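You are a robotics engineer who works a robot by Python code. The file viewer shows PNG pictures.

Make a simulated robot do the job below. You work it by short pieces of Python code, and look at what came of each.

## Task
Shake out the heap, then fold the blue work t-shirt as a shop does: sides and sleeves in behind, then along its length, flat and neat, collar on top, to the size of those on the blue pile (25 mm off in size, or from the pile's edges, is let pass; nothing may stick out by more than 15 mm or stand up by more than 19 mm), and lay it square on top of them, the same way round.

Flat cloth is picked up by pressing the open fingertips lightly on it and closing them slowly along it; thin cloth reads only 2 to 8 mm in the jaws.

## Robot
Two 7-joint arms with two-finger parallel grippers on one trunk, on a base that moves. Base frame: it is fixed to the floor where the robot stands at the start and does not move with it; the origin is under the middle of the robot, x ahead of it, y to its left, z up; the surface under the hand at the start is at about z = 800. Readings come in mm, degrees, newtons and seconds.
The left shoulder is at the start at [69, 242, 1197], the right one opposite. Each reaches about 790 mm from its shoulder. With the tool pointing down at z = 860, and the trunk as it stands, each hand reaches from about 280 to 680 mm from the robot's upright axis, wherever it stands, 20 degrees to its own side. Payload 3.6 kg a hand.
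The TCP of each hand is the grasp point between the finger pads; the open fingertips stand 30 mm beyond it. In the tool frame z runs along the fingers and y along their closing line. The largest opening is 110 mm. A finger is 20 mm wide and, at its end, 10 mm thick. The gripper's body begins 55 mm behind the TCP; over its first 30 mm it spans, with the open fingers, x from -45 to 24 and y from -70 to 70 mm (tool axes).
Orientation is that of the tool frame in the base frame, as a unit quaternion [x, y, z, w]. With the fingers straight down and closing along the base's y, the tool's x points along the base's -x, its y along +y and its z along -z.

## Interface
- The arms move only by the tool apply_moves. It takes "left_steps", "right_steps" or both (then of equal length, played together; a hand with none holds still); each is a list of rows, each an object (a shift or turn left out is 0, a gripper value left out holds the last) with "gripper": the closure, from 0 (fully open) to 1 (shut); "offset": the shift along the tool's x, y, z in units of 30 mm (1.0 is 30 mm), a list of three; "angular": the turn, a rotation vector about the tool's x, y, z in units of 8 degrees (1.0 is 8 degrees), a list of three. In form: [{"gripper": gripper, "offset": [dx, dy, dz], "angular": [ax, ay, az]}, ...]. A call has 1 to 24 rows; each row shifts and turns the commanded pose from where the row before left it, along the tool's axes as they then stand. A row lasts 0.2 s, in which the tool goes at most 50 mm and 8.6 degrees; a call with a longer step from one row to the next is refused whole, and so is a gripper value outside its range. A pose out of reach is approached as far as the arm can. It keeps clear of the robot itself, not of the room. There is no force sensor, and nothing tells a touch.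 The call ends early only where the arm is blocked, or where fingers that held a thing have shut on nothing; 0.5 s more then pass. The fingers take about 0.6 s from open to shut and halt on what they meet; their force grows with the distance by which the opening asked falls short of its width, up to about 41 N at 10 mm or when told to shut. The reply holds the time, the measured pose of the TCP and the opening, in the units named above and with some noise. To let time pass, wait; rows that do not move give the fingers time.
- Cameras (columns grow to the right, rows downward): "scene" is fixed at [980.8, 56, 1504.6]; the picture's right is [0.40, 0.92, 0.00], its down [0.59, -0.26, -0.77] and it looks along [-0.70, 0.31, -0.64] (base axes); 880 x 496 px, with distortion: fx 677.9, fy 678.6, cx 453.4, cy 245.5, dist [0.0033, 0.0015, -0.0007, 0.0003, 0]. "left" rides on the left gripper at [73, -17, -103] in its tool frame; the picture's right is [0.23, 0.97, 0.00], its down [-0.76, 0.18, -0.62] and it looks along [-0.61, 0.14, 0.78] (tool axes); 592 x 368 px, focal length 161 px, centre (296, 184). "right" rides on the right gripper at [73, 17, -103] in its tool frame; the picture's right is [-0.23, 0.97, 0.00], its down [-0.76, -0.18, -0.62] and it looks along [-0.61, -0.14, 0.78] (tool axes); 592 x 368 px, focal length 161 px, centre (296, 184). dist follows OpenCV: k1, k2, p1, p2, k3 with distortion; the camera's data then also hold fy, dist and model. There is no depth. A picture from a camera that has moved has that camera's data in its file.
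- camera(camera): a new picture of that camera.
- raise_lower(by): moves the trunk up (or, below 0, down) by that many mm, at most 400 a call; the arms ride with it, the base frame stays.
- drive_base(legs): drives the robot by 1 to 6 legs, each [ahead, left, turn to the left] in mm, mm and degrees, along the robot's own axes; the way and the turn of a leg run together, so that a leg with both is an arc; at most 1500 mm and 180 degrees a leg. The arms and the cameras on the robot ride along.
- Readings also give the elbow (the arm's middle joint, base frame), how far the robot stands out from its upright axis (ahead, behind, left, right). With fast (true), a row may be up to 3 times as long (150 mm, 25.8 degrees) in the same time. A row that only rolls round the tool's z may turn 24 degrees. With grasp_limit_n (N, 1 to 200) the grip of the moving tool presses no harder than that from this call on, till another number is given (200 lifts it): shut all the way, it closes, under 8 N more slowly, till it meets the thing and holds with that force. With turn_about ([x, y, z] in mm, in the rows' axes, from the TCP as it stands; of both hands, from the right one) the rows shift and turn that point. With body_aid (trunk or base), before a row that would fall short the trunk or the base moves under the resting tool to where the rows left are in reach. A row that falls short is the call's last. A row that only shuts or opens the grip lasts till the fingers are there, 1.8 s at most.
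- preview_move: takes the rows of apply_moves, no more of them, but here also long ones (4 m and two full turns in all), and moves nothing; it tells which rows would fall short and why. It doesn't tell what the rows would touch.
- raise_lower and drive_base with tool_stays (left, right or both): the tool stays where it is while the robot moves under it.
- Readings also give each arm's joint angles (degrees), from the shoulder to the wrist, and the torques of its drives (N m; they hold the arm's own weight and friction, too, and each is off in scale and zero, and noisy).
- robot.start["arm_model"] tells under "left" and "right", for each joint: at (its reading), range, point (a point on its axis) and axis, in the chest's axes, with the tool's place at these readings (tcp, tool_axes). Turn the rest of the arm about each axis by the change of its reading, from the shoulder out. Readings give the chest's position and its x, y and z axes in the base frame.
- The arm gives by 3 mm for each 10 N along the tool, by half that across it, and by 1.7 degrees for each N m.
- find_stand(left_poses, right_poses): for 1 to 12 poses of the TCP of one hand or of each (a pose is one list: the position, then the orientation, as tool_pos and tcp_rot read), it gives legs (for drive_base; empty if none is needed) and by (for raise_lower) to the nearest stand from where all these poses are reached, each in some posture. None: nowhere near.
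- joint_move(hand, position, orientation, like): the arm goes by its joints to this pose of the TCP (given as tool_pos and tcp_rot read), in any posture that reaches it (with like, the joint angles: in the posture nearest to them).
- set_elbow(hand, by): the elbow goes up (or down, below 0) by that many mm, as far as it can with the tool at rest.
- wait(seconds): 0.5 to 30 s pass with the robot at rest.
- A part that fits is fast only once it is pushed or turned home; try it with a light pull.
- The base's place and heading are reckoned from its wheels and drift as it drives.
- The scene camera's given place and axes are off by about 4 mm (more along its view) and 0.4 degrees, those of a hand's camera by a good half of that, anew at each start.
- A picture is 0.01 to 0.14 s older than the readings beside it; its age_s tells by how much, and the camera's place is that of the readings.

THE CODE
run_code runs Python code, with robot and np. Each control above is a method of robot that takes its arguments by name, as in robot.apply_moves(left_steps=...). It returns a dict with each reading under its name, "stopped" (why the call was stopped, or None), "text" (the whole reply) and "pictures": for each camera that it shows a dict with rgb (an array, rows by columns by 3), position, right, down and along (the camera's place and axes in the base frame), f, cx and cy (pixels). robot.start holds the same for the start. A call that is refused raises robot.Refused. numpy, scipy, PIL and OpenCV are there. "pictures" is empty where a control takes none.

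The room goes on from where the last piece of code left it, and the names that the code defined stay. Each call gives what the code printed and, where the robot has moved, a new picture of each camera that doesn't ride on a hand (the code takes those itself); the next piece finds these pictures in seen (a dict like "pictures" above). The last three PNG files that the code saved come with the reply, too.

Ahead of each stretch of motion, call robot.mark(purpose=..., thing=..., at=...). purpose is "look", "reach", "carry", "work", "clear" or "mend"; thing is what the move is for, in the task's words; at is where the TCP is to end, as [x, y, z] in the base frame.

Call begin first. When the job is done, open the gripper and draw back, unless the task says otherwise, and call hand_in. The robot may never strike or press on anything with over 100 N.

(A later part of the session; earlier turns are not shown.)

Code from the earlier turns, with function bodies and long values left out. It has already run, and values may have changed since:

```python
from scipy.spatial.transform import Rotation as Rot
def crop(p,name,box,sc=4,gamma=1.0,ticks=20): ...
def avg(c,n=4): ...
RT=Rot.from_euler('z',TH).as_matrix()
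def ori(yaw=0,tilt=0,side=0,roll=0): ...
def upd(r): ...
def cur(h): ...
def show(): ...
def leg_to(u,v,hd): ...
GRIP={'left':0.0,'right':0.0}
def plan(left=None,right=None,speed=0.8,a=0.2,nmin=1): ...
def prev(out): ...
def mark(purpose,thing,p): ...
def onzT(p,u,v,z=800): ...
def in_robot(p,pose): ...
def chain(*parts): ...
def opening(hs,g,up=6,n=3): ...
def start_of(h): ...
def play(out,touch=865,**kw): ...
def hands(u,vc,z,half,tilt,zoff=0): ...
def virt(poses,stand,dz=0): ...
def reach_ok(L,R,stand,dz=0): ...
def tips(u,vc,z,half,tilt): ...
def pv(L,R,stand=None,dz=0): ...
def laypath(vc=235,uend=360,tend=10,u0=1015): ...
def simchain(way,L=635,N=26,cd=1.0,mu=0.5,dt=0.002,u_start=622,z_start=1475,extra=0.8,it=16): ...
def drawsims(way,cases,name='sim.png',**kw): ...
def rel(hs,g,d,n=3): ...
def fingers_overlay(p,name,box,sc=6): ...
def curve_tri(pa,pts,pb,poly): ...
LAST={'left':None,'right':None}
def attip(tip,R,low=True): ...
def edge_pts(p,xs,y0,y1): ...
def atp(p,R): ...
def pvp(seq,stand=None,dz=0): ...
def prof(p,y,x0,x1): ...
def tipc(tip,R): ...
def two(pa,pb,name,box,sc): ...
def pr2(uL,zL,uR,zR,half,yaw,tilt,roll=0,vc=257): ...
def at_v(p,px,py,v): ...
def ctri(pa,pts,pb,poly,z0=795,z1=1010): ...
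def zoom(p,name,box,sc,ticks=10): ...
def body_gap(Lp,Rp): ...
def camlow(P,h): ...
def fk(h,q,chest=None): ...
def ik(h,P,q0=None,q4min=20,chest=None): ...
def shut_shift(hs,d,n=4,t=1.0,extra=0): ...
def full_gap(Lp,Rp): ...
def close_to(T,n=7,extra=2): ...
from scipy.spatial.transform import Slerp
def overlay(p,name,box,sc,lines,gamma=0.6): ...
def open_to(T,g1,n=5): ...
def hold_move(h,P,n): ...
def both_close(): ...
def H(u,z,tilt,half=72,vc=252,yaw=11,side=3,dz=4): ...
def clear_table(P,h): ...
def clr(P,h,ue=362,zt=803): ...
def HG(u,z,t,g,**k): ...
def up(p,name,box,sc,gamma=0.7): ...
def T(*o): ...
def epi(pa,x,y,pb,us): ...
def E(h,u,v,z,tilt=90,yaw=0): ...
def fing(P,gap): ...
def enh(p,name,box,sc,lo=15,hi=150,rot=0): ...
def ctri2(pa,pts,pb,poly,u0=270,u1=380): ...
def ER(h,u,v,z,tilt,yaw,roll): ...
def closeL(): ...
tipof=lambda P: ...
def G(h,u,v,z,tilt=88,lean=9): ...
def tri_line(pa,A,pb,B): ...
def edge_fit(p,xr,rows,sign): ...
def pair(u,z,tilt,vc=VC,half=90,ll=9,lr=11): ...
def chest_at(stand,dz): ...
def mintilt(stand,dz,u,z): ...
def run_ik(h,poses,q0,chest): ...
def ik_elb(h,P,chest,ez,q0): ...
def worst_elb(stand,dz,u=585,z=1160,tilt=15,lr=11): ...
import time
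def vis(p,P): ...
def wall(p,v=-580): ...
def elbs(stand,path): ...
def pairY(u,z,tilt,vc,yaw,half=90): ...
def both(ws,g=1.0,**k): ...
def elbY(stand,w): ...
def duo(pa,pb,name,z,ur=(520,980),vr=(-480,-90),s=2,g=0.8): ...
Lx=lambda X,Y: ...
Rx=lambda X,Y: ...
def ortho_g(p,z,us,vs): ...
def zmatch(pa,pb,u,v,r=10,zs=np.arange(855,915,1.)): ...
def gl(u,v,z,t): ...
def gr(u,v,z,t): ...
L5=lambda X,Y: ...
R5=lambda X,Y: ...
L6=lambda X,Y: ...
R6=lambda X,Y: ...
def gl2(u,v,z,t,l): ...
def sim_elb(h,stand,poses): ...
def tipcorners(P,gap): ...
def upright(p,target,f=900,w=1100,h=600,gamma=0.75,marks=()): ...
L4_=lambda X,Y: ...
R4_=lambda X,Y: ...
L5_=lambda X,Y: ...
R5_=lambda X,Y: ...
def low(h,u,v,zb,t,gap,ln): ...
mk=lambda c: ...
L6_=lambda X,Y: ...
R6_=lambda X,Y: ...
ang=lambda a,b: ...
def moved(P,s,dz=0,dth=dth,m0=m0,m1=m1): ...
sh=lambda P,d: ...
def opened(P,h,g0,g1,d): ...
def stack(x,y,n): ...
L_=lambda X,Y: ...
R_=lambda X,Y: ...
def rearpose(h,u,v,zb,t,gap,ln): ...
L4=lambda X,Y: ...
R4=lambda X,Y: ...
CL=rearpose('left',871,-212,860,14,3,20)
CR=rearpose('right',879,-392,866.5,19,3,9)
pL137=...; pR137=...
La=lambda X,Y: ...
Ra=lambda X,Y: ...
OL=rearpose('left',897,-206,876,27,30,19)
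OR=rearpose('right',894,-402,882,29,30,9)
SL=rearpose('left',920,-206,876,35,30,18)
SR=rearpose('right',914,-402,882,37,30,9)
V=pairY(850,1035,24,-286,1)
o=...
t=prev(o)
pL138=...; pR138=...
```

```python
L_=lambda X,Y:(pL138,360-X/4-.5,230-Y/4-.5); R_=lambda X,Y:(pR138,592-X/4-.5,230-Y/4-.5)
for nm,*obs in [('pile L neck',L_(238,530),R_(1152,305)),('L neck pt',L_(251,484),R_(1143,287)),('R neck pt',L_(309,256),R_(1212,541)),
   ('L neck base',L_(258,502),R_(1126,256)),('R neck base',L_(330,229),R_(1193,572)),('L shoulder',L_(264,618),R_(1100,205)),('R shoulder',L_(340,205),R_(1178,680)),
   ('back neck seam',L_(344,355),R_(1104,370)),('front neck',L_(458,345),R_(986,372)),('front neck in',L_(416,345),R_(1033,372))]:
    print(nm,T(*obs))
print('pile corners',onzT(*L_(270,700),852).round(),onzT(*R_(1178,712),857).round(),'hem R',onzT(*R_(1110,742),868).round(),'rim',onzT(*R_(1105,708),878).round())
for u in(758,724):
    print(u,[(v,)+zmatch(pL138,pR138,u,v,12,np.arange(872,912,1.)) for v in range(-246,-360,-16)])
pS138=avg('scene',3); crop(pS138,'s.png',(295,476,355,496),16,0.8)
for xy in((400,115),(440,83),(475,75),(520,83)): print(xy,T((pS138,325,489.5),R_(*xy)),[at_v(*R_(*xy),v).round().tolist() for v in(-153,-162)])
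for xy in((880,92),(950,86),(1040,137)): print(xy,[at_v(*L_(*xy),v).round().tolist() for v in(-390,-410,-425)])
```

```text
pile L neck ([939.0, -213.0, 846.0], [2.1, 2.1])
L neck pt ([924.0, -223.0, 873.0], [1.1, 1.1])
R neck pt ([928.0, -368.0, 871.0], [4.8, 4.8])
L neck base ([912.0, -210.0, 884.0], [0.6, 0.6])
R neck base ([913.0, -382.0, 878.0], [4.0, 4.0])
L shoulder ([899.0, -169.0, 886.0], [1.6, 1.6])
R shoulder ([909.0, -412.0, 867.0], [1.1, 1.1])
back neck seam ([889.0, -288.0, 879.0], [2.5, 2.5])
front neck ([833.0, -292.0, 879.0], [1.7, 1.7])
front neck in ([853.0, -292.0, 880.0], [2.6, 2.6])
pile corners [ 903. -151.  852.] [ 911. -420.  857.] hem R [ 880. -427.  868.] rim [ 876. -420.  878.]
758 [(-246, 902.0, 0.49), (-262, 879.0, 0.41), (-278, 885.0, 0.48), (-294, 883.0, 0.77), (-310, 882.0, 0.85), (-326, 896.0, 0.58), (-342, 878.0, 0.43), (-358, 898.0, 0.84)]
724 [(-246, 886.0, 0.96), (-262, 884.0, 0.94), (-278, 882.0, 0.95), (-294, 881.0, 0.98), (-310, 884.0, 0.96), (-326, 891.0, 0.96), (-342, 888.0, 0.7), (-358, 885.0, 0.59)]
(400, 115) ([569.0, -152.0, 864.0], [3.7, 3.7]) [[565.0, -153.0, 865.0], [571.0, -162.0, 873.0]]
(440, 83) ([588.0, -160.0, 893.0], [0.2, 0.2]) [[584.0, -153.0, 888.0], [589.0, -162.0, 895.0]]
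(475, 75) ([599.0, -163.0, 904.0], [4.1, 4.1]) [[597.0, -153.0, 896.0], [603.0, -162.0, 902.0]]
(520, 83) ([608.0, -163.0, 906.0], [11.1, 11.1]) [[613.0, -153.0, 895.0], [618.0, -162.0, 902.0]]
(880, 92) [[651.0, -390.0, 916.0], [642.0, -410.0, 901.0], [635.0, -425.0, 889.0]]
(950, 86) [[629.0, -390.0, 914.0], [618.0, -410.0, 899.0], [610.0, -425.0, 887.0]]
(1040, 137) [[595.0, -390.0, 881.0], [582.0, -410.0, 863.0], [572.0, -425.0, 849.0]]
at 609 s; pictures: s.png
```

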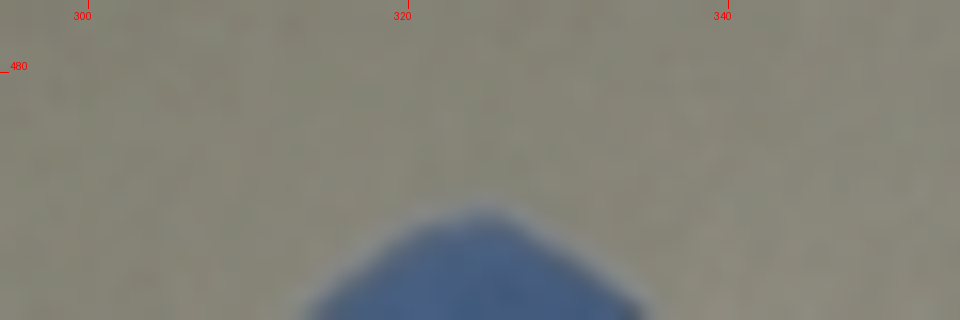

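```python
C2=(85,68,-19)
Lp=[gl(602,-175,930,22),gl(602,-175,866,22),gl(560,-185,960,45),gl(540,-190,915,66)]
Rp=[gr(622,-408,930,24),gr(622,-408,870,24),gr(690,-355,872,36),gr(565,-395,960,45),gr(545,-390,915,66)]
t1=pv(Lp,None,C2,0); t2=pv(None,Rp,C2,0); print(t1,t2); print(*sim_elb('right',C2,Rp))
if 'every row' in t1 and 'every row' in t2:
    mark('reach','fold corners of the blue work t-shirt',(655,-290,1062))
    r=upd(robot.drive_base(legs=[leg_to(*C2)])); LAST['left']=LAST['right']=None
    show()
    pL139=avg('left',6); pR139=avg('right',6)
    up(pL139,'l.png',(150,0,430,220),5,0.8)
    up(pR139,'r.png',(162,0,442,220),5,0.8)
    duo(pL139,pR139,'o.png',875,ur=(530,980))
```

```text
every row is in reach every row is in reach
[(0, [262.0, -391.0, 1044.0]), (0, [254.0, -381.0, 1023.0]), (0, [278.0, -348.0, 1014.0]), (0, [144.0, -429.0, 1001.0]), (0, [70.0, -374.0, 935.0])] [-444, -435, -402, -491, -495]
left [ 654.9 -190.1 1061.6] z [ 0.39 -0.18 -0.9 ] y [ 0.91 -0.05  0.41] gap 99.0 q [  99.   -4.  -80.   57.   96. -101.   16.] elb [ 504.  122. 1194.]
right [ 643.5 -382.6 1061.7] z [ 0.41  0.17 -0.9 ] y [-0.91  0.05 -0.4 ] gap 98.7 q [  79.   22.  -30.   60.   93. -119.  -50.] elb [ 307. -375. 1108.]
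base [79.4 67.7] -19.0 chest [ 131.   49. 1187.] trunk [-301.0, 463.0] t 611.5 stopped None
at 612 s; pictures: scene, l.png, r.png, o.png
```

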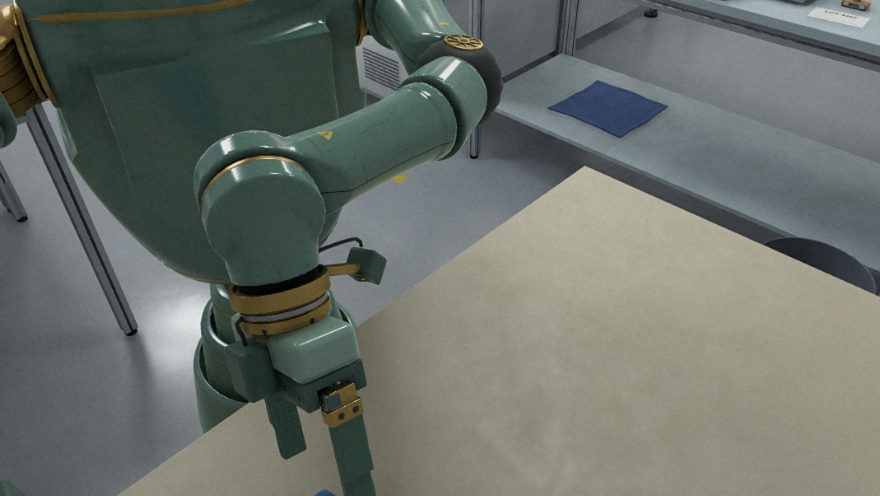

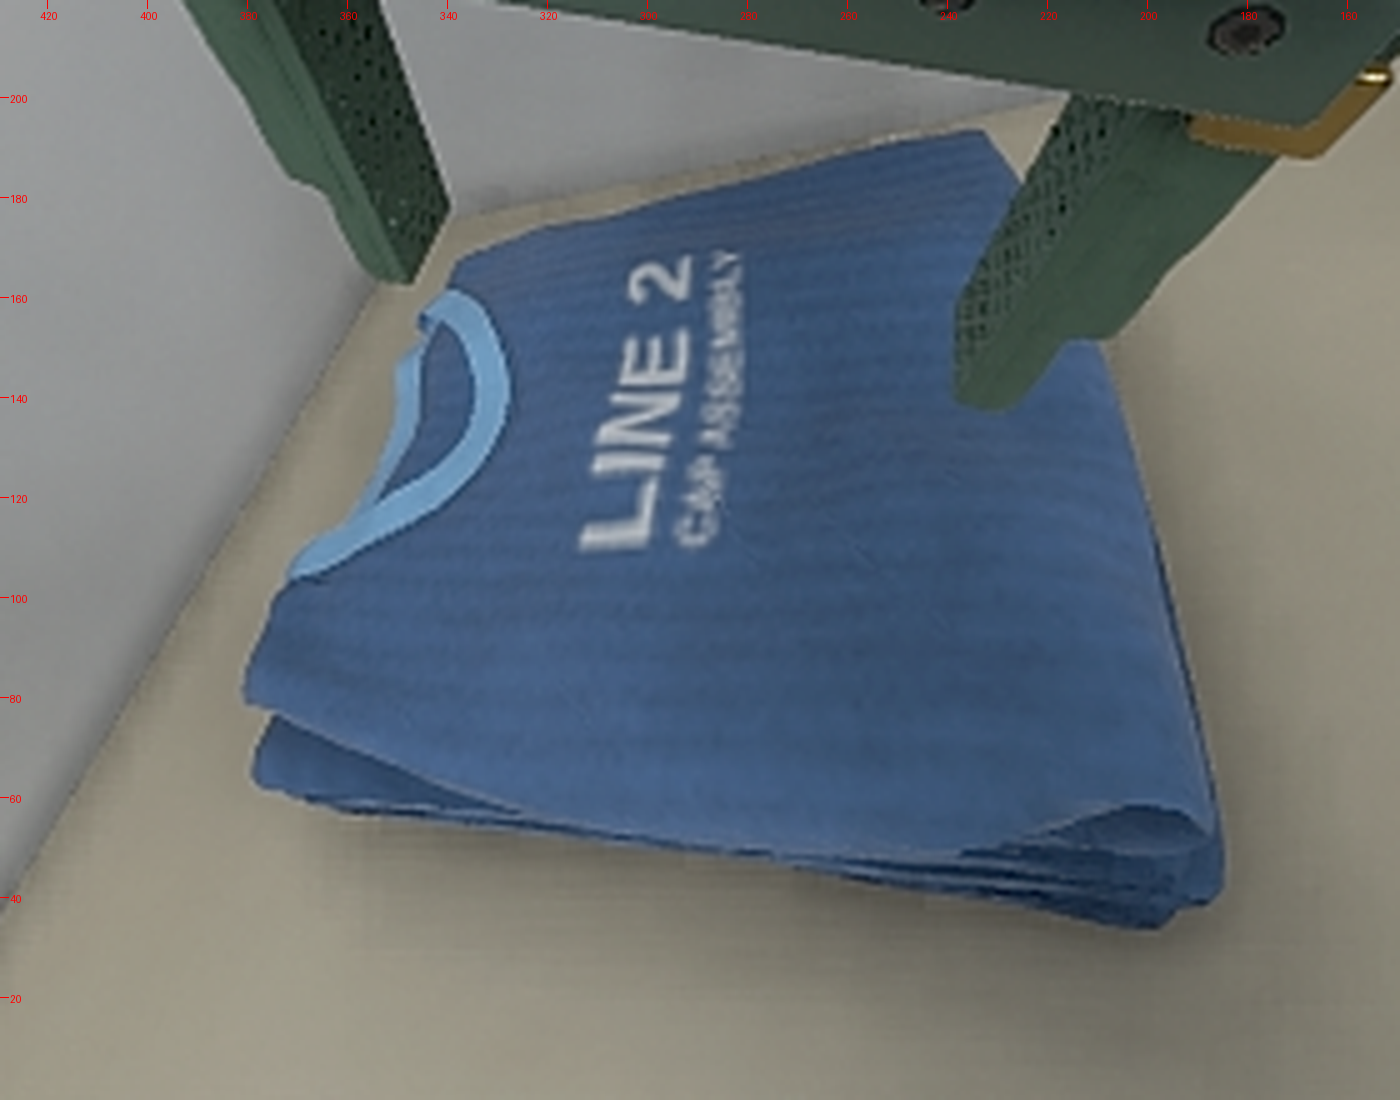

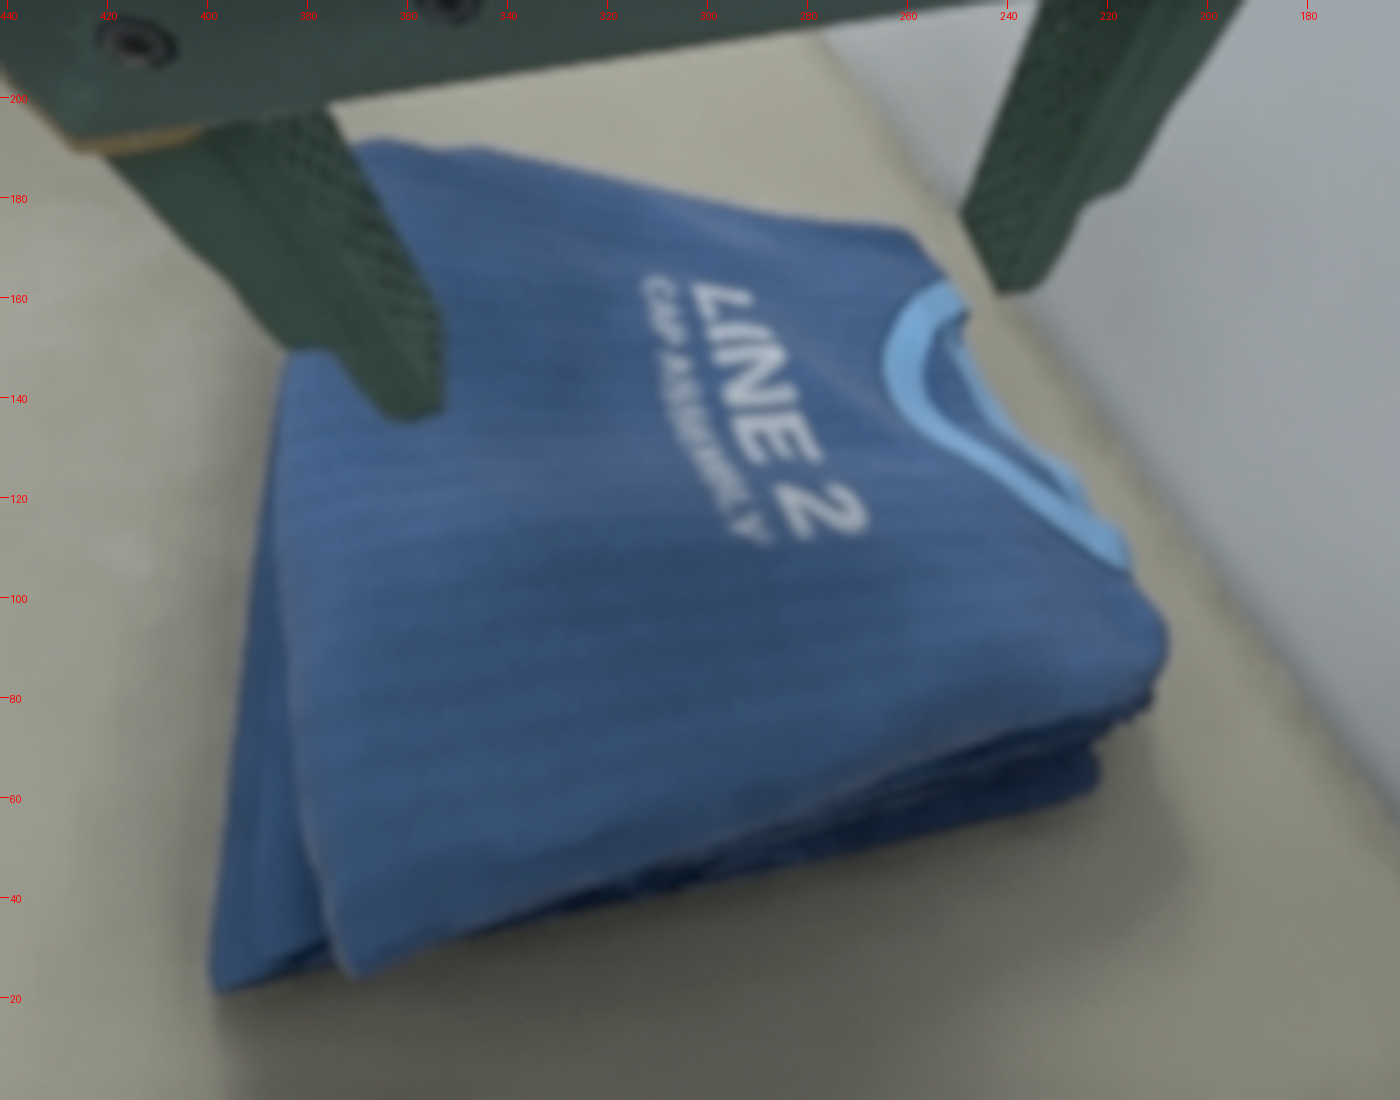

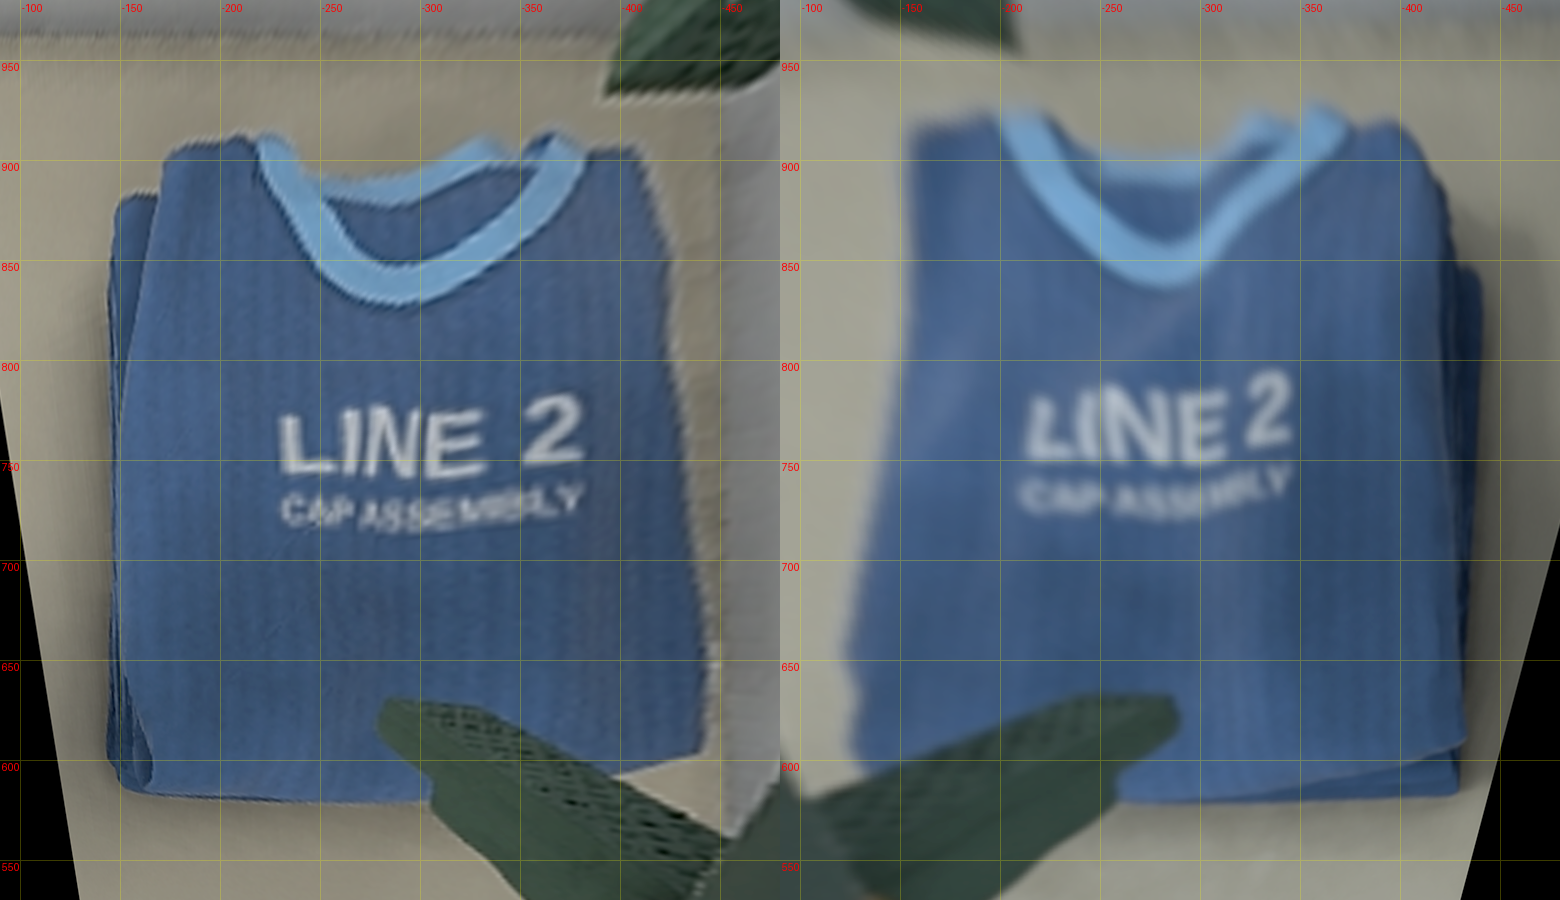

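```python
mark('work','fold corners of the blue work t-shirt',(608,-294,895))
UL,UR=low('left',613,-176,915,22,1,6),low('right',636,-411,915,24,1,5)
DL,DR=low('left',609,-176,861,22,1,6),low('right',629,-411,865,24,1,5)
o=chain(lambda:plan(left=[(*UL,1.0)],right=[(*UR,1.0)],speed=0.6,nmin=5),
        lambda:plan(left=[(*DL,1.0)],right=[(*DR,1.0)],speed=0.25),
        lambda:{'left':[(*DL,1.0)]*3,'right':[(*DR,1.0)]*3})
t=prev(o); print(len(o['left']),t)
if 'every row' in t:
    play(o,touch=0); show()
    print((cur('left')[0]-DL[0]).round(1),(cur('right')[0]-DR[0]).round(1))
    pL140=avg('left',4); pR140=avg('right',4)
    a,_=upright(pL140,(650,-200,870),f=450,w=1200,h=700); b,_=upright(pR140,(660,-390,870),f=450,w=1200,h=700)
    a.save('l.png'); b.save('r.png')
```

```text
13 every row is in reach
right off by [ 0.3 -0.4  3.1]
left [ 596.6 -172.5  894.4] z [ 0.38 -0.11 -0.92] y [ 0.93 -0.    0.38] gap 0.0 q [ 84.  -2. -91.  68.  82. -94.  31.] elb [ 499.  135. 1105.]
right [ 616.8 -414.   900.5] z [ 0.41  0.09 -0.91] y [-0.91  0.   -0.41] gap 0.0 q [ 60.  26. -30.  64.  77. -96. -68.] elb [ 257. -380. 1026.]
base [79.4 67.7] -19.0 chest [ 131.   49. 1187.] trunk [-301.0, 463.0] t 614.2 stopped None
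[-0.8  0.3  0.8] [ 0.3 -0.4  3.1]
at 616 s; pictures: scene, l.png, r.png
```

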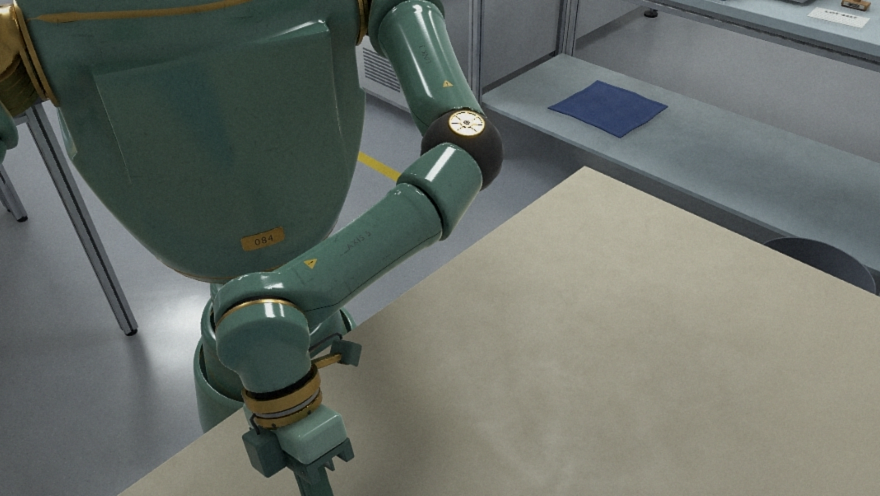

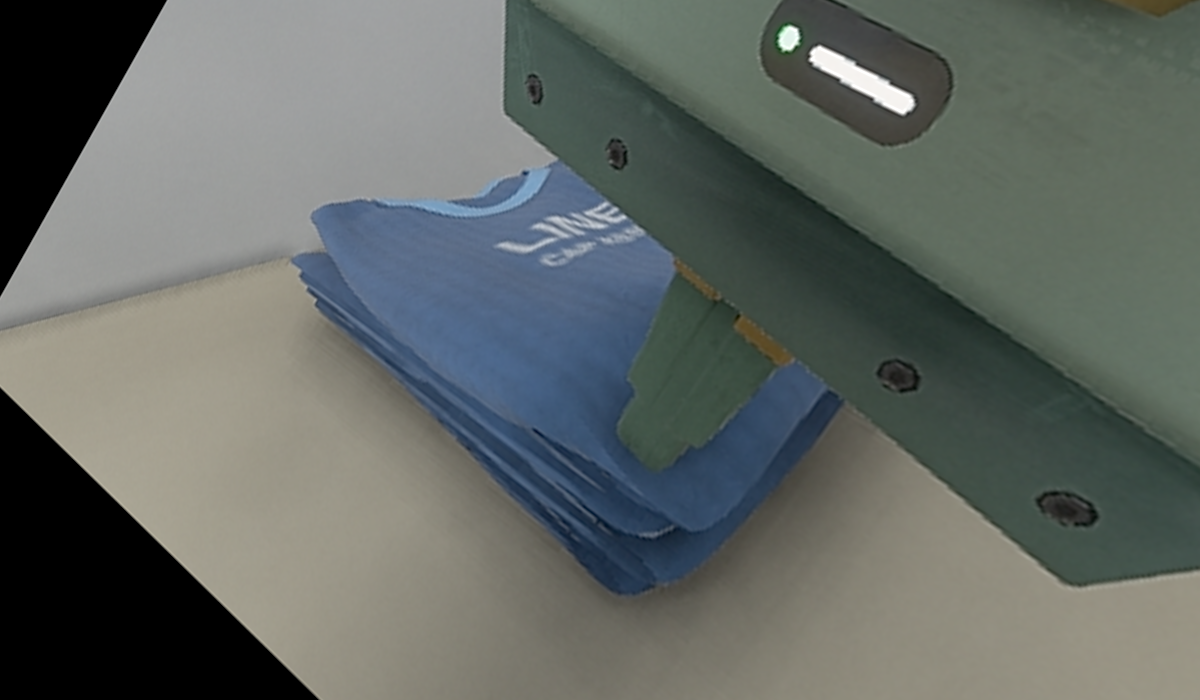

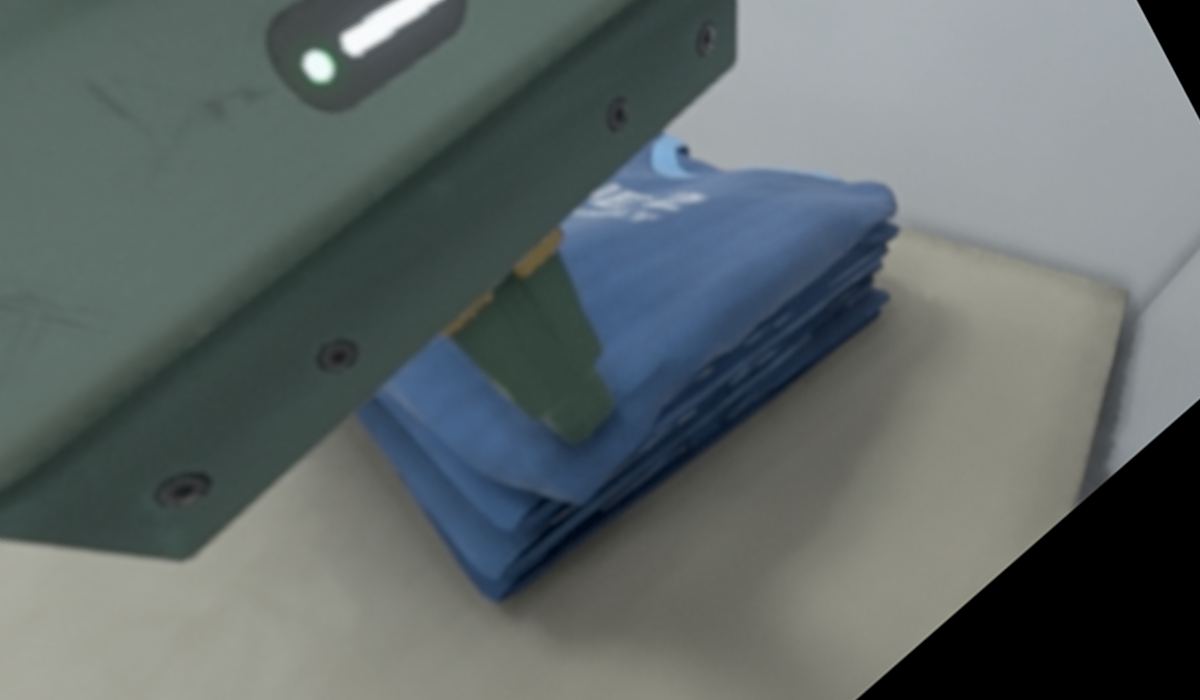

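```python
mark('clear','folded blue work t-shirt',(520,-290,925))
o=chain(lambda:plan(left=[(*sh(DL,(0,0,45)),1.0)],right=[(*sh(DR,(0,0,45)),1.0)],speed=0.35,nmin=3),
        lambda:plan(left=[(*gl(575,-180,945,42),0.7),(*gl(535,-185,915,66),0.25)],right=[(*gr(590,-400,945,43),0.7),(*gr(548,-392,915,66),0.25)],speed=0.65))
t=prev(o); print(len(o['left']),t)
if 'every row' in t:
    play(o); show()
    time.sleep(1.5)
    pL141=avg('left',6); pR141=avg('right',6); pS141=avg('scene',3)
    a,bL12=upright(pL141,(660,-260,872),f=1150,w=1400,h=660); b,bR12=upright(pR141,(670,-320,872),f=1150,w=1400,h=660)
    a.save('l.png'); b.save('r.png'); crop(pS141,'s.png',(295,476,355,496),16,0.8)
```

```text
11 every row is in reach
right off by [ 0.4  0.2 -2. ]
left [ 508.1 -181.7  926.6] z [ 0.9  -0.13 -0.41] y [ 0.41 -0.    0.91] gap 82.9 q [  87.  -15. -115.   87.   70. -130.   82.] elb [ 465.   78. 1117.]
right [ 521.3 -396.5  925.1] z [ 0.9   0.16 -0.41] y [-0.41 -0.   -0.91] gap 82.6 q [ 16.  34.  -3. 105.  73. -54. -95.] elb [  75. -372.  933.]
base [79.4 67.7] -18.8 chest [ 131.   49. 1187.] trunk [-301.0, 463.0] t 619.2 stopped None
at 619 s; pictures: scene, l.png, r.png, s.png
```

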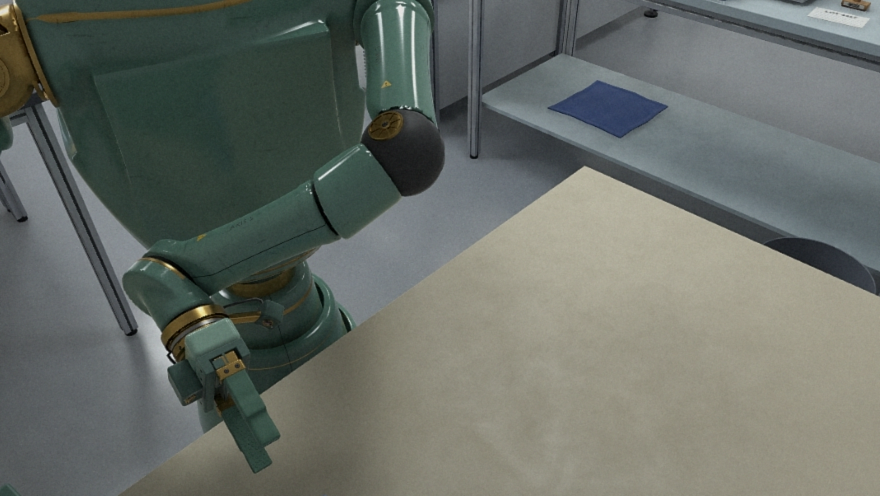

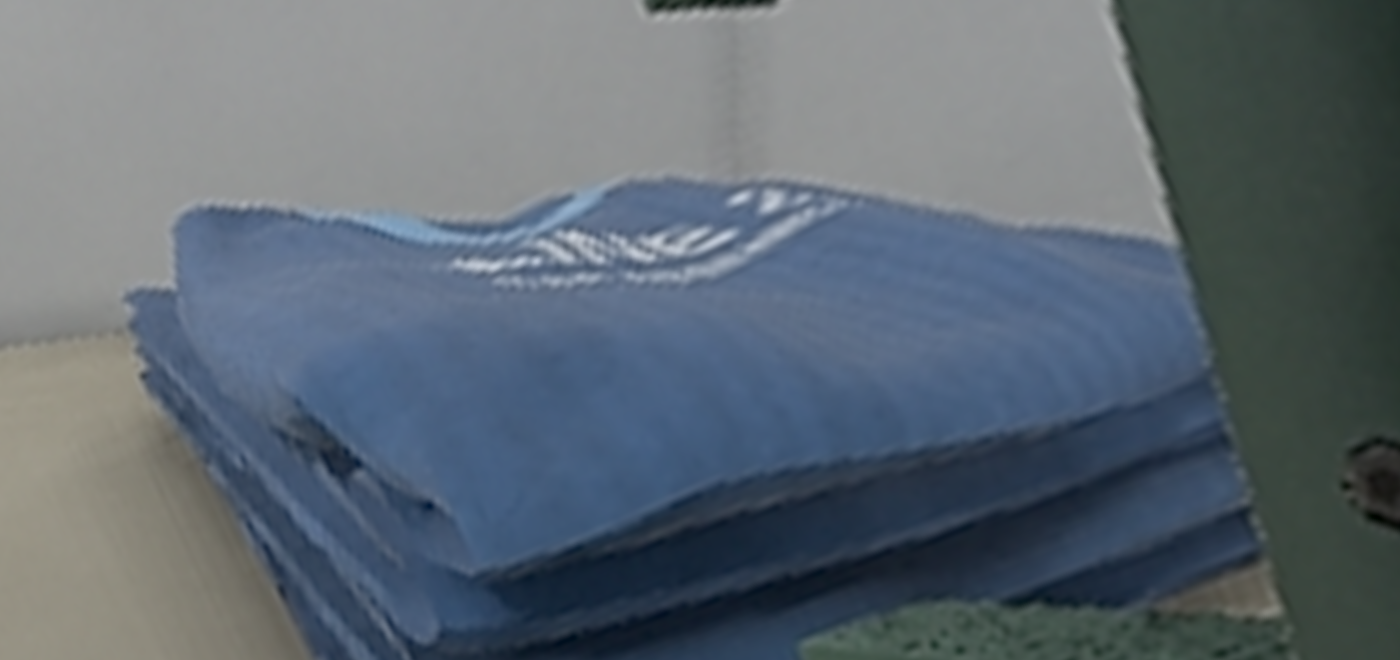

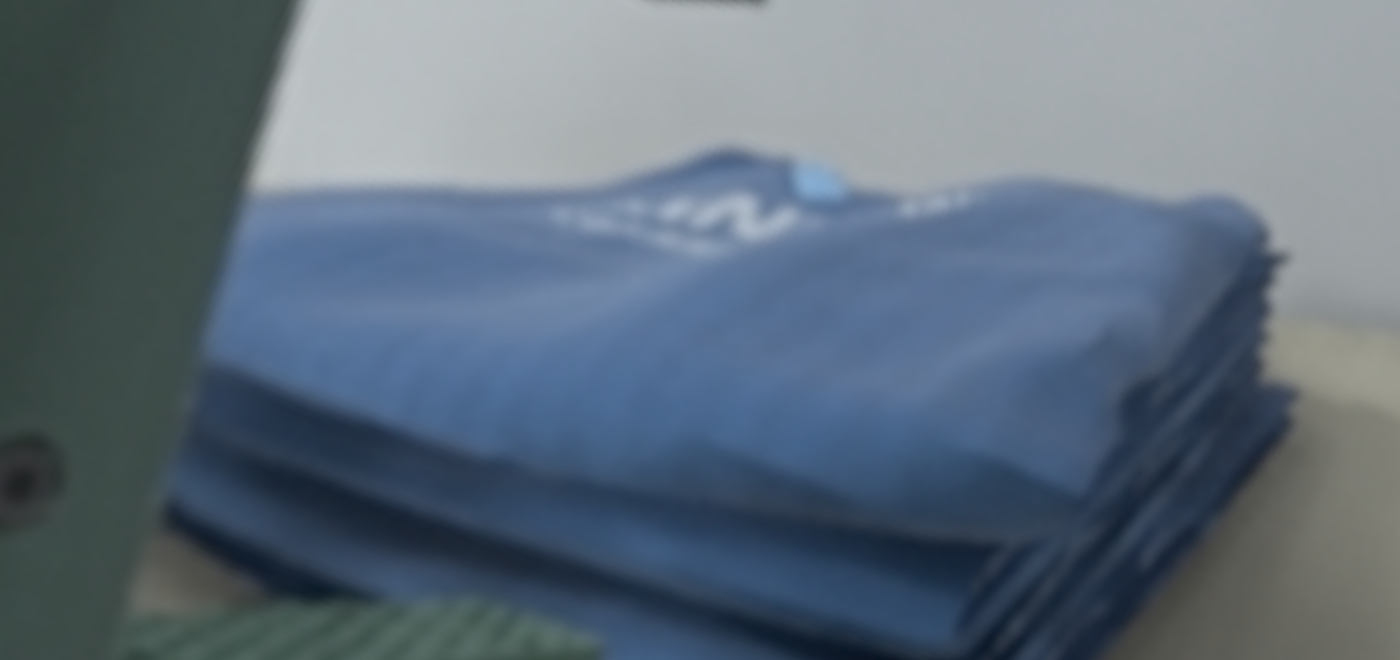

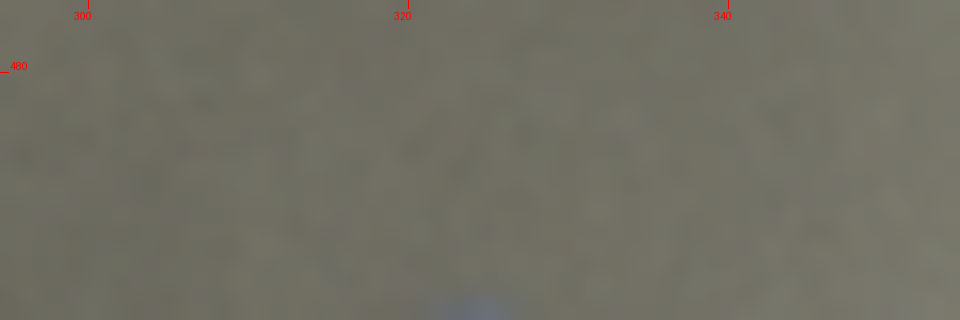

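```python
print('L corner',T((pS141,324,495),bL12(475,575)),'pile near L',onzT(*bL12(425,648),848).round())
print('R corner',[at_v(*bR12(1080,497),v).round().tolist() for v in(-424,-430)],'pile near R',onzT(*bR12(958,652),850).round())
print('fold line',[T(bL12(*a),bR12(*b)) for a,b in(((760,478),(215,355)),((1000,428),(490,455)))])
def mask(p):
    a=p['rgb'].astype(float); return (a[...,2]-a[...,0])/(a.sum(2)/3+5)>0.33
def inside(p,P,m):
    d=P@RT.T-np.array(p['position']); z=d@np.array(p['along'])
    x=p['cx']+p['f']*(d@np.array(p['right']))/z; y=p['cy']+p['f']*(d@np.array(p['down']))/z
    from scipy.ndimage import map_coordinates
    a=p['rgb'].astype(float); f=(a[...,2]-a[...,0])/(a.sum(2)/3+5); gr_=(a[...,1]>a[...,2]+3)&(a[...,1]>a[...,0]+8)
    return (map_coordinates(f,[y,x],order=1)>0.25)|(map_coordinates(gr_.astype(float),[y,x],order=1)>0.3)
zs=np.arange(860,935,1.)
print('      '+' '.join('%4d'%v for v in range(-165,-425,-25)))
for u in range(900,595,-30):
    row=[]
    for v in range(-165,-425,-25):
        P=np.stack([np.full_like(zs,u),np.full_like(zs,v),zs],1); ok=inside(pL141,P,None)&inside(pR141,P,None)
        bad=np.where(~ok)[0]; row.append(zs[bad[0]] if len(bad) else 999)
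    print(u,'  '+' '.join('%4d'%z for z in row))
La=lambda X,Y:(pL139,430-X/5-.5,220-Y/5-.5); Ra=lambda X,Y:(pR139,442-X/5-.5,220-Y/5-.5)
print('2 top',T(La(630,283),bL12(735,198)),'2 br',T(La(690,257),bL12(815,194)),'Y',T(La(738,255),bL12(845,203)),'L top',T(La(580,543),bL12(452,264)),'E br',T(La(688,333),bL12(735,232)))
```

```text
L corner ([576.0, -158.0, 865.0], [1.6, 1.6]) pile near L [ 587. -154.  848.]
R corner [[656.0, -424.0, 855.0], [635.0, -430.0, 864.0]] pile near R [ 594. -424.  850.]
fold line [([590.0, -226.0, 865.0], [3.5, 3.5]), ([601.0, -310.0, 854.0], [2.4, 2.4])]
      -165 -190 -215 -240 -265 -290 -315 -340 -365 -390 -415
900    860  860  878  874  872  866  865  873  875  877  875
870    860  865  860  878  873  870  875  880  882  881  877
840    884  871  872  869  876  876  860  860  886  882  880
810    882  889  887  873  862  867  861  860  860  885  866
780    885  888  892  887  870  862  866  866  864  872  883
750    888  890  893  875  869  875  864  890  878  888  882
720    892  893  895  898  883  872  894  884  893  888  882
690    895  897  889  883  887  881  890  899  893  888  881
660    897  901  899  894  888  897  904  898  892  887  884
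630    882  902  903  895  903  909  903  897  894  890  884
600    860  860  893  909  913  909  903  900  895  876  923
2 top ([775.0, -355.0, 886.0], [0.9, 0.9]) 2 br ([743.0, -366.0, 890.0], [1.2, 1.2]) Y ([718.0, -360.0, 890.0], [0.0, 0.0]) L top ([773.0, -235.0, 873.0], [1.8, 1.8]) E br ([741.0, -328.0, 879.0], [1.6, 1.6])
at 619 s; pictures: none, as the robot has not moved
```

```python
def pat(h,u,v,zb,t,yaw,gap):
    P=E(h,u,v,900,t,yaw); c=tipcorners(P,gap); lo=c[c[:,2]<c[:,2].min()+1]
    return (P[0]+[u-lo[:,0].mean(),v-lo[:,1].mean(),zb-c[:,2].min()],P[1])
Lw=[(648,-188,30,-22),(695,-186,34,-24),(742,-186,38,-28)]; Rw=[(655,-352,30,0),(702,-352,34,0),(748,-354,38,-2)]
Lp=[pat('left',u,v,z,t,y,24) for u,v,t,y in Lw for z in(915,862)]; Rp=[pat('right',u,v,z,t,y,26) for u,v,t,y in Rw for z in(915,869)]
print(pv(Lp,Rp)); print([round(full_gap(a,b)) for a,b in zip(Lp,Rp)])
print(Lp[1][1].round(2),tipcorners(Lp[1],24).round().tolist()); print(Rp[1][1].round(2),tipcorners(Rp[1],26).round().tolist())
print(*sim_elb('right',(79.4,67.7,-18.8),Rp))
```

```text
left hand would fall short: row 2, 3, 4, 5, 6 (row 2: joint 2 at its end (1 is at the shoulder); short by 44.0 mm and 0.0 degrees; the last pose is in reach with the trunk moved by -200.0 mm; with body_aid the robot looks for a place from which the rows are in reach)
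[15, 15, 12, 11, 7, 6]
[[-0.37  0.8   0.46]
 [ 0.93  0.32  0.19]
 [-0.    0.5  -0.87]] [[660.0, -194.0, 867.0], [652.0, -175.0, 867.0], [652.0, -197.0, 862.0], [644.0, -179.0, 862.0], [679.0, -186.0, 879.0], [672.0, -168.0, 879.0], [687.0, -183.0, 884.0], [680.0, -164.0, 884.0]]
[[-0.   -0.87  0.5 ]
 [-1.    0.    0.  ]
 [-0.   -0.5  -0.87]] [[686.0, -342.0, 887.0], [686.0, -362.0, 887.0], [695.0, -342.0, 892.0], [695.0, -362.0, 892.0], [664.0, -342.0, 874.0], [664.0, -362.0, 874.0], [655.0, -342.0, 869.0], [655.0, -362.0, 869.0]]
[(0, [294.0, -327.0, 1017.0]), (0, [285.0, -324.0, 1003.0]), (0, [319.0, -315.0, 1044.0]), (0, [313.0, -311.0, 1031.0]), (0, [347.0, -296.0, 1086.0]), (0, [350.0, -286.0, 1084.0])] [-413, -404, -381, -367, -330, -298]
at 619 s; pictures: scene
```

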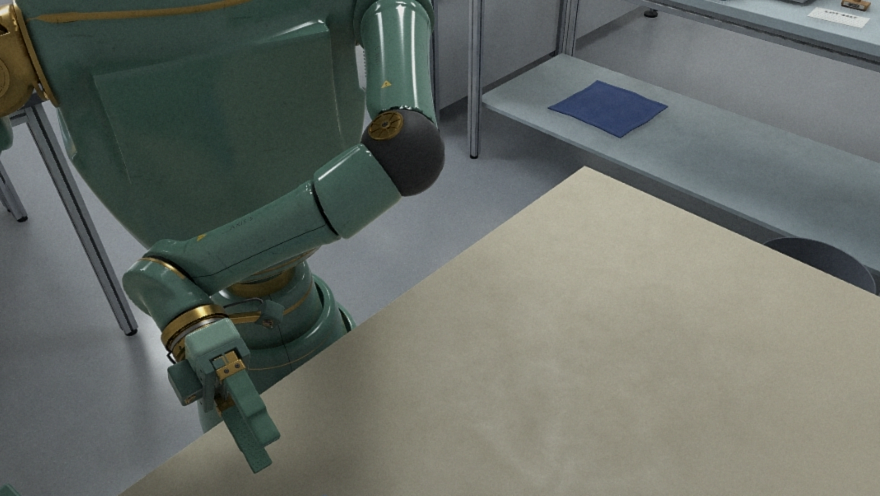

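```python
def patR(u,v,zb,t,gap,yaw=0):
    P=tipc((u,v,900),ori(yaw,t,0,180)); c=tipcorners(P,gap); lo=c[c[:,2]<c[:,2].min()+1]
    return (P[0]+[u-lo[:,0].mean(),v-lo[:,1].mean(),zb-c[:,2].min()],P[1])
def patL(u,v,zb,t,yaw):
    P=E('left',u,v,900,t,yaw); c=tipcorners(P,1); lo=c[c[:,2]<c[:,2].min()+1]
    return (P[0]+[u-lo[:,0].mean(),v-lo[:,1].mean(),zb-c[:,2].min()],P[1])
Lw=[(645,-177,26,20),(688,-175,29,24),(730,-175,33,28)]; Rw=[(655,-352,28),(702,-352,33),(748,-354,38)]
Lp=[patL(u,v,z,t,y) for u,v,t,y in Lw for z in(912,861)]; Rp=[patR(u,v,z,t,26) for u,v,t in Rw for z in(912,869)]
print(pv(Lp,Rp)); print([round(full_gap(a,b)) for a,b in zip(Lp,Rp)])
print(Rp[1][1].round(2),tipcorners(Rp[1],26).round().tolist())
for P in(Lp[5],Rp[5]): print('body low',min((P[0]+P[1]@np.array([x,y,z]))[2] for x in(-45,24) for y in(-70,70) for z in(-55,-85)).round(),'cam',(P[0]+P[1]@np.array([73,0,-103])).round())
print(*sim_elb('right',(79.4,67.7,-18.8),Rp))
```

```text
every row is in reach
[38, 38, 44, 44, 54, 53]
[[ 0.88 -0.    0.47]
 [-0.   -1.    0.  ]
 [ 0.47 -0.   -0.88]] [[655.0, -339.0, 869.0], [673.0, -339.0, 878.0], [655.0, -329.0, 869.0], [673.0, -329.0, 878.0], [655.0, -365.0, 869.0], [673.0, -365.0, 878.0], [655.0, -375.0, 869.0], [673.0, -375.0, 878.0]]
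body low 900.0 cam [708. -81. 978.]
body low 914.0 cam [ 732. -354. 1025.]
[(0, [283.0, -357.0, 1030.0]), (0, [276.0, -351.0, 1015.0]), (0, [307.0, -338.0, 1047.0]), (0, [303.0, -332.0, 1034.0]), (0, [334.0, -315.0, 1075.0]), (0, [335.0, -314.0, 1076.0])] [-415, -407, -387, -374, -345, -330]
at 619 s; pictures: scene
```

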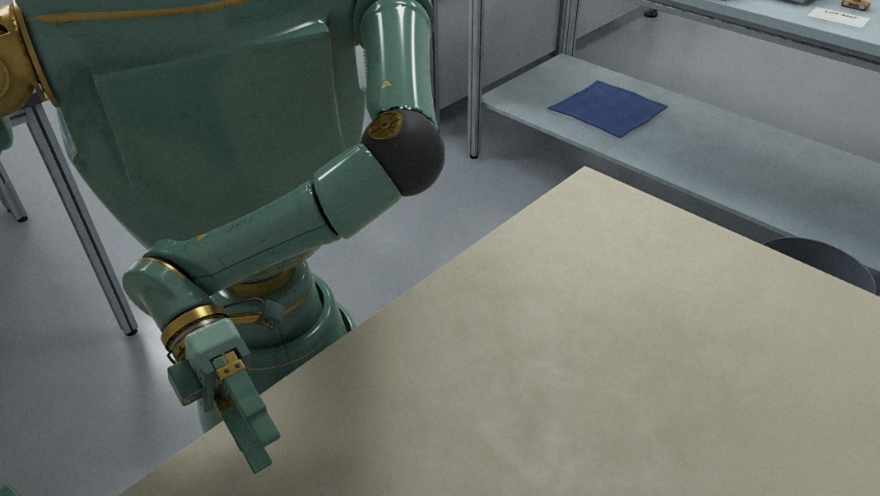

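```python
gR=1-26/110
Rmid=tipc((590,-378,950),Slerp([0,1],Rot.from_matrix([cur('right')[1],Rp[0][1]]))(0.55).as_matrix())
Lmid=tipc((580,-178,950),Slerp([0,1],Rot.from_matrix([cur('left')[1],Lp[0][1]]))(0.55).as_matrix())
def seg(L,R,sp,nmin=1): return lambda:plan(left=[(*P,1.0) for P in L],right=[(*P,gR) for P in R],speed=sp,nmin=nmin)
hold=lambda L,R:(lambda:{'left':[(*L,1.0)]*2,'right':[(*R,gR)]*2})
parts=[seg([Lmid,Lp[0]],[Rmid,Rp[0]],0.75),seg([Lp[1]],[Rp[1]],0.3),hold(Lp[1],Rp[1]),
       seg([Lp[0],Lp[2]],[Rp[0],Rp[2]],0.5),seg([Lp[3]],[Rp[3]],0.3),hold(Lp[3],Rp[3]),
       seg([Lp[2],Lp[4]],[Rp[2],Rp[4]],0.5),seg([Lp[5]],[Rp[5]],0.3),hold(Lp[5],Rp[5]),seg([Lp[4]],[Rp[4]],0.45)]
o=chain(*parts); n=len(o['left'])
print(n,'min gap',min(full_gap(a,b) for a,b in zip(o['left'],o['right'])))
for h in o: print(h,[(int(tipcorners(P,110*(1-P[2]))[:,0].max()),int(tipcorners(P,110*(1-P[2]))[:,2].min())) for P in o[h]])
t=prev(o); print(t)
```

```text
44 min gap 38.0
right [(571, 868), (573, 877), (576, 889), (580, 902), (585, 913), (591, 922), (597, 928), (604, 932), (613, 932), (624, 931), (636, 927), (650, 922), (662, 917), (670, 913), (672, 912), (672, 903), (672, 890), (672, 877), (672, 869), (672, 869), (672, 869), (672, 892), (672, 912), (694, 912), (718, 912), (718, 903), (718, 890), (718, 877), (718, 869), (718, 869), (718, 869), (718, 892), (718, 912), (740, 912), (763, 912), (763, 903), (763, 890), (763, 877), (763, 869), (763, 869), (763, 869), (763, 883), (763, 897), (763, 912)]
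left [(557, 870), (559, 879), (563, 893), (567, 907), (572, 919), (578, 929), (583, 937), (588, 942), (598, 941), (611, 938), (625, 933), (640, 926), (654, 918), (662, 913), (665, 912), (665, 902), (665, 886), (665, 870), (665, 861), (665, 861), (665, 861), (665, 886), (665, 911), (683, 912), (708, 912), (708, 902), (708, 886), (708, 870), (708, 861), (708, 861), (708, 861), (708, 886), (708, 911), (725, 912), (749, 912), (749, 902), (749, 886), (749, 870), (749, 861), (749, 861), (749, 861), (749, 878), (749, 895), (749, 912)]
every row is in reach
at 619 s; pictures: scene
```

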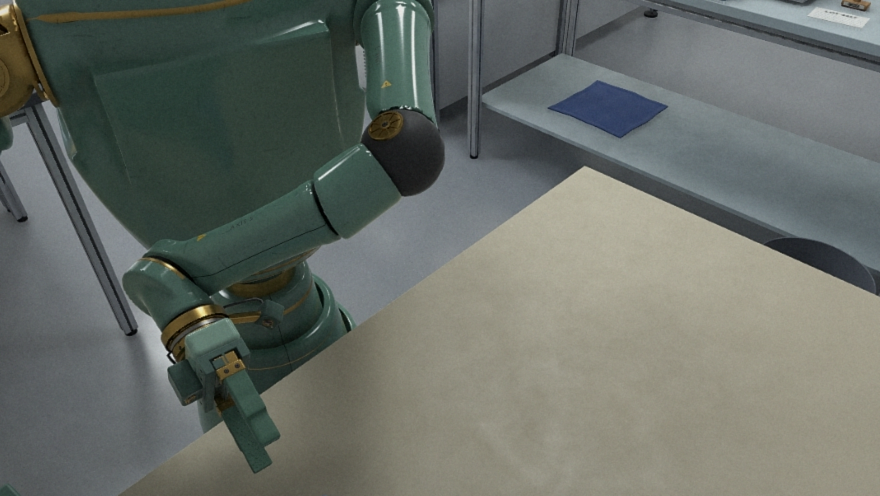

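```python
Lp=[patL(u,v,z,t,y) for u,v,t,y in Lw for z in(919,861)]; Rp=[patR(u,v,z,t,26) for u,v,t in Rw for z in(919,869)]
parts=[seg([Lmid,Lp[0]],[Rmid,Rp[0]],0.75),seg([Lp[1]],[Rp[1]],0.33),hold(Lp[1],Rp[1]),
       seg([Lp[0],Lp[2]],[Rp[0],Rp[2]],0.5),seg([Lp[3]],[Rp[3]],0.33),hold(Lp[3],Rp[3]),
       seg([Lp[2],Lp[4]],[Rp[2],Rp[4]],0.5),seg([Lp[5]],[Rp[5]],0.33),hold(Lp[5],Rp[5]),seg([Lp[4]],[Rp[4]],0.45)]
o=chain(*parts); t=prev(o); print(len(o['left']),t)
if 'every row' in t:
    mark('work','top of the blue work t-shirt, patted flat',(720,-265,895))
    play(o,touch=0); show()
    pL142=avg('left',5); pR142=avg('right',5)
    up(pL142,'l.png',(0,0,592,300),2.5,0.8)
    up(pR142,'r.png',(0,0,592,300),2.5,0.8)
```

```text
44 every row is in reach
left [ 723.9 -171.8  949.1] z [ 0.48 -0.26 -0.84] y [ 0.74 -0.39  0.54] gap 0.0 q [ 90.  -1. -89.  50.  79. -73. -20.] elb [ 508.  136. 1138.]
right [ 737.2 -354.2  947.9] z [ 0.62 -0.   -0.79] y [ 0. -1.  0.] gap 26.6 q [  75.   12.  -42.   42.   63.  -70. -163.] elb [ 332. -324. 1081.]
base [79.3 67.8] -19.0 chest [ 131.   49. 1187.] trunk [-301.0, 463.0] t 629.3 stopped None
at 629 s; pictures: scene, l.png, r.png
```

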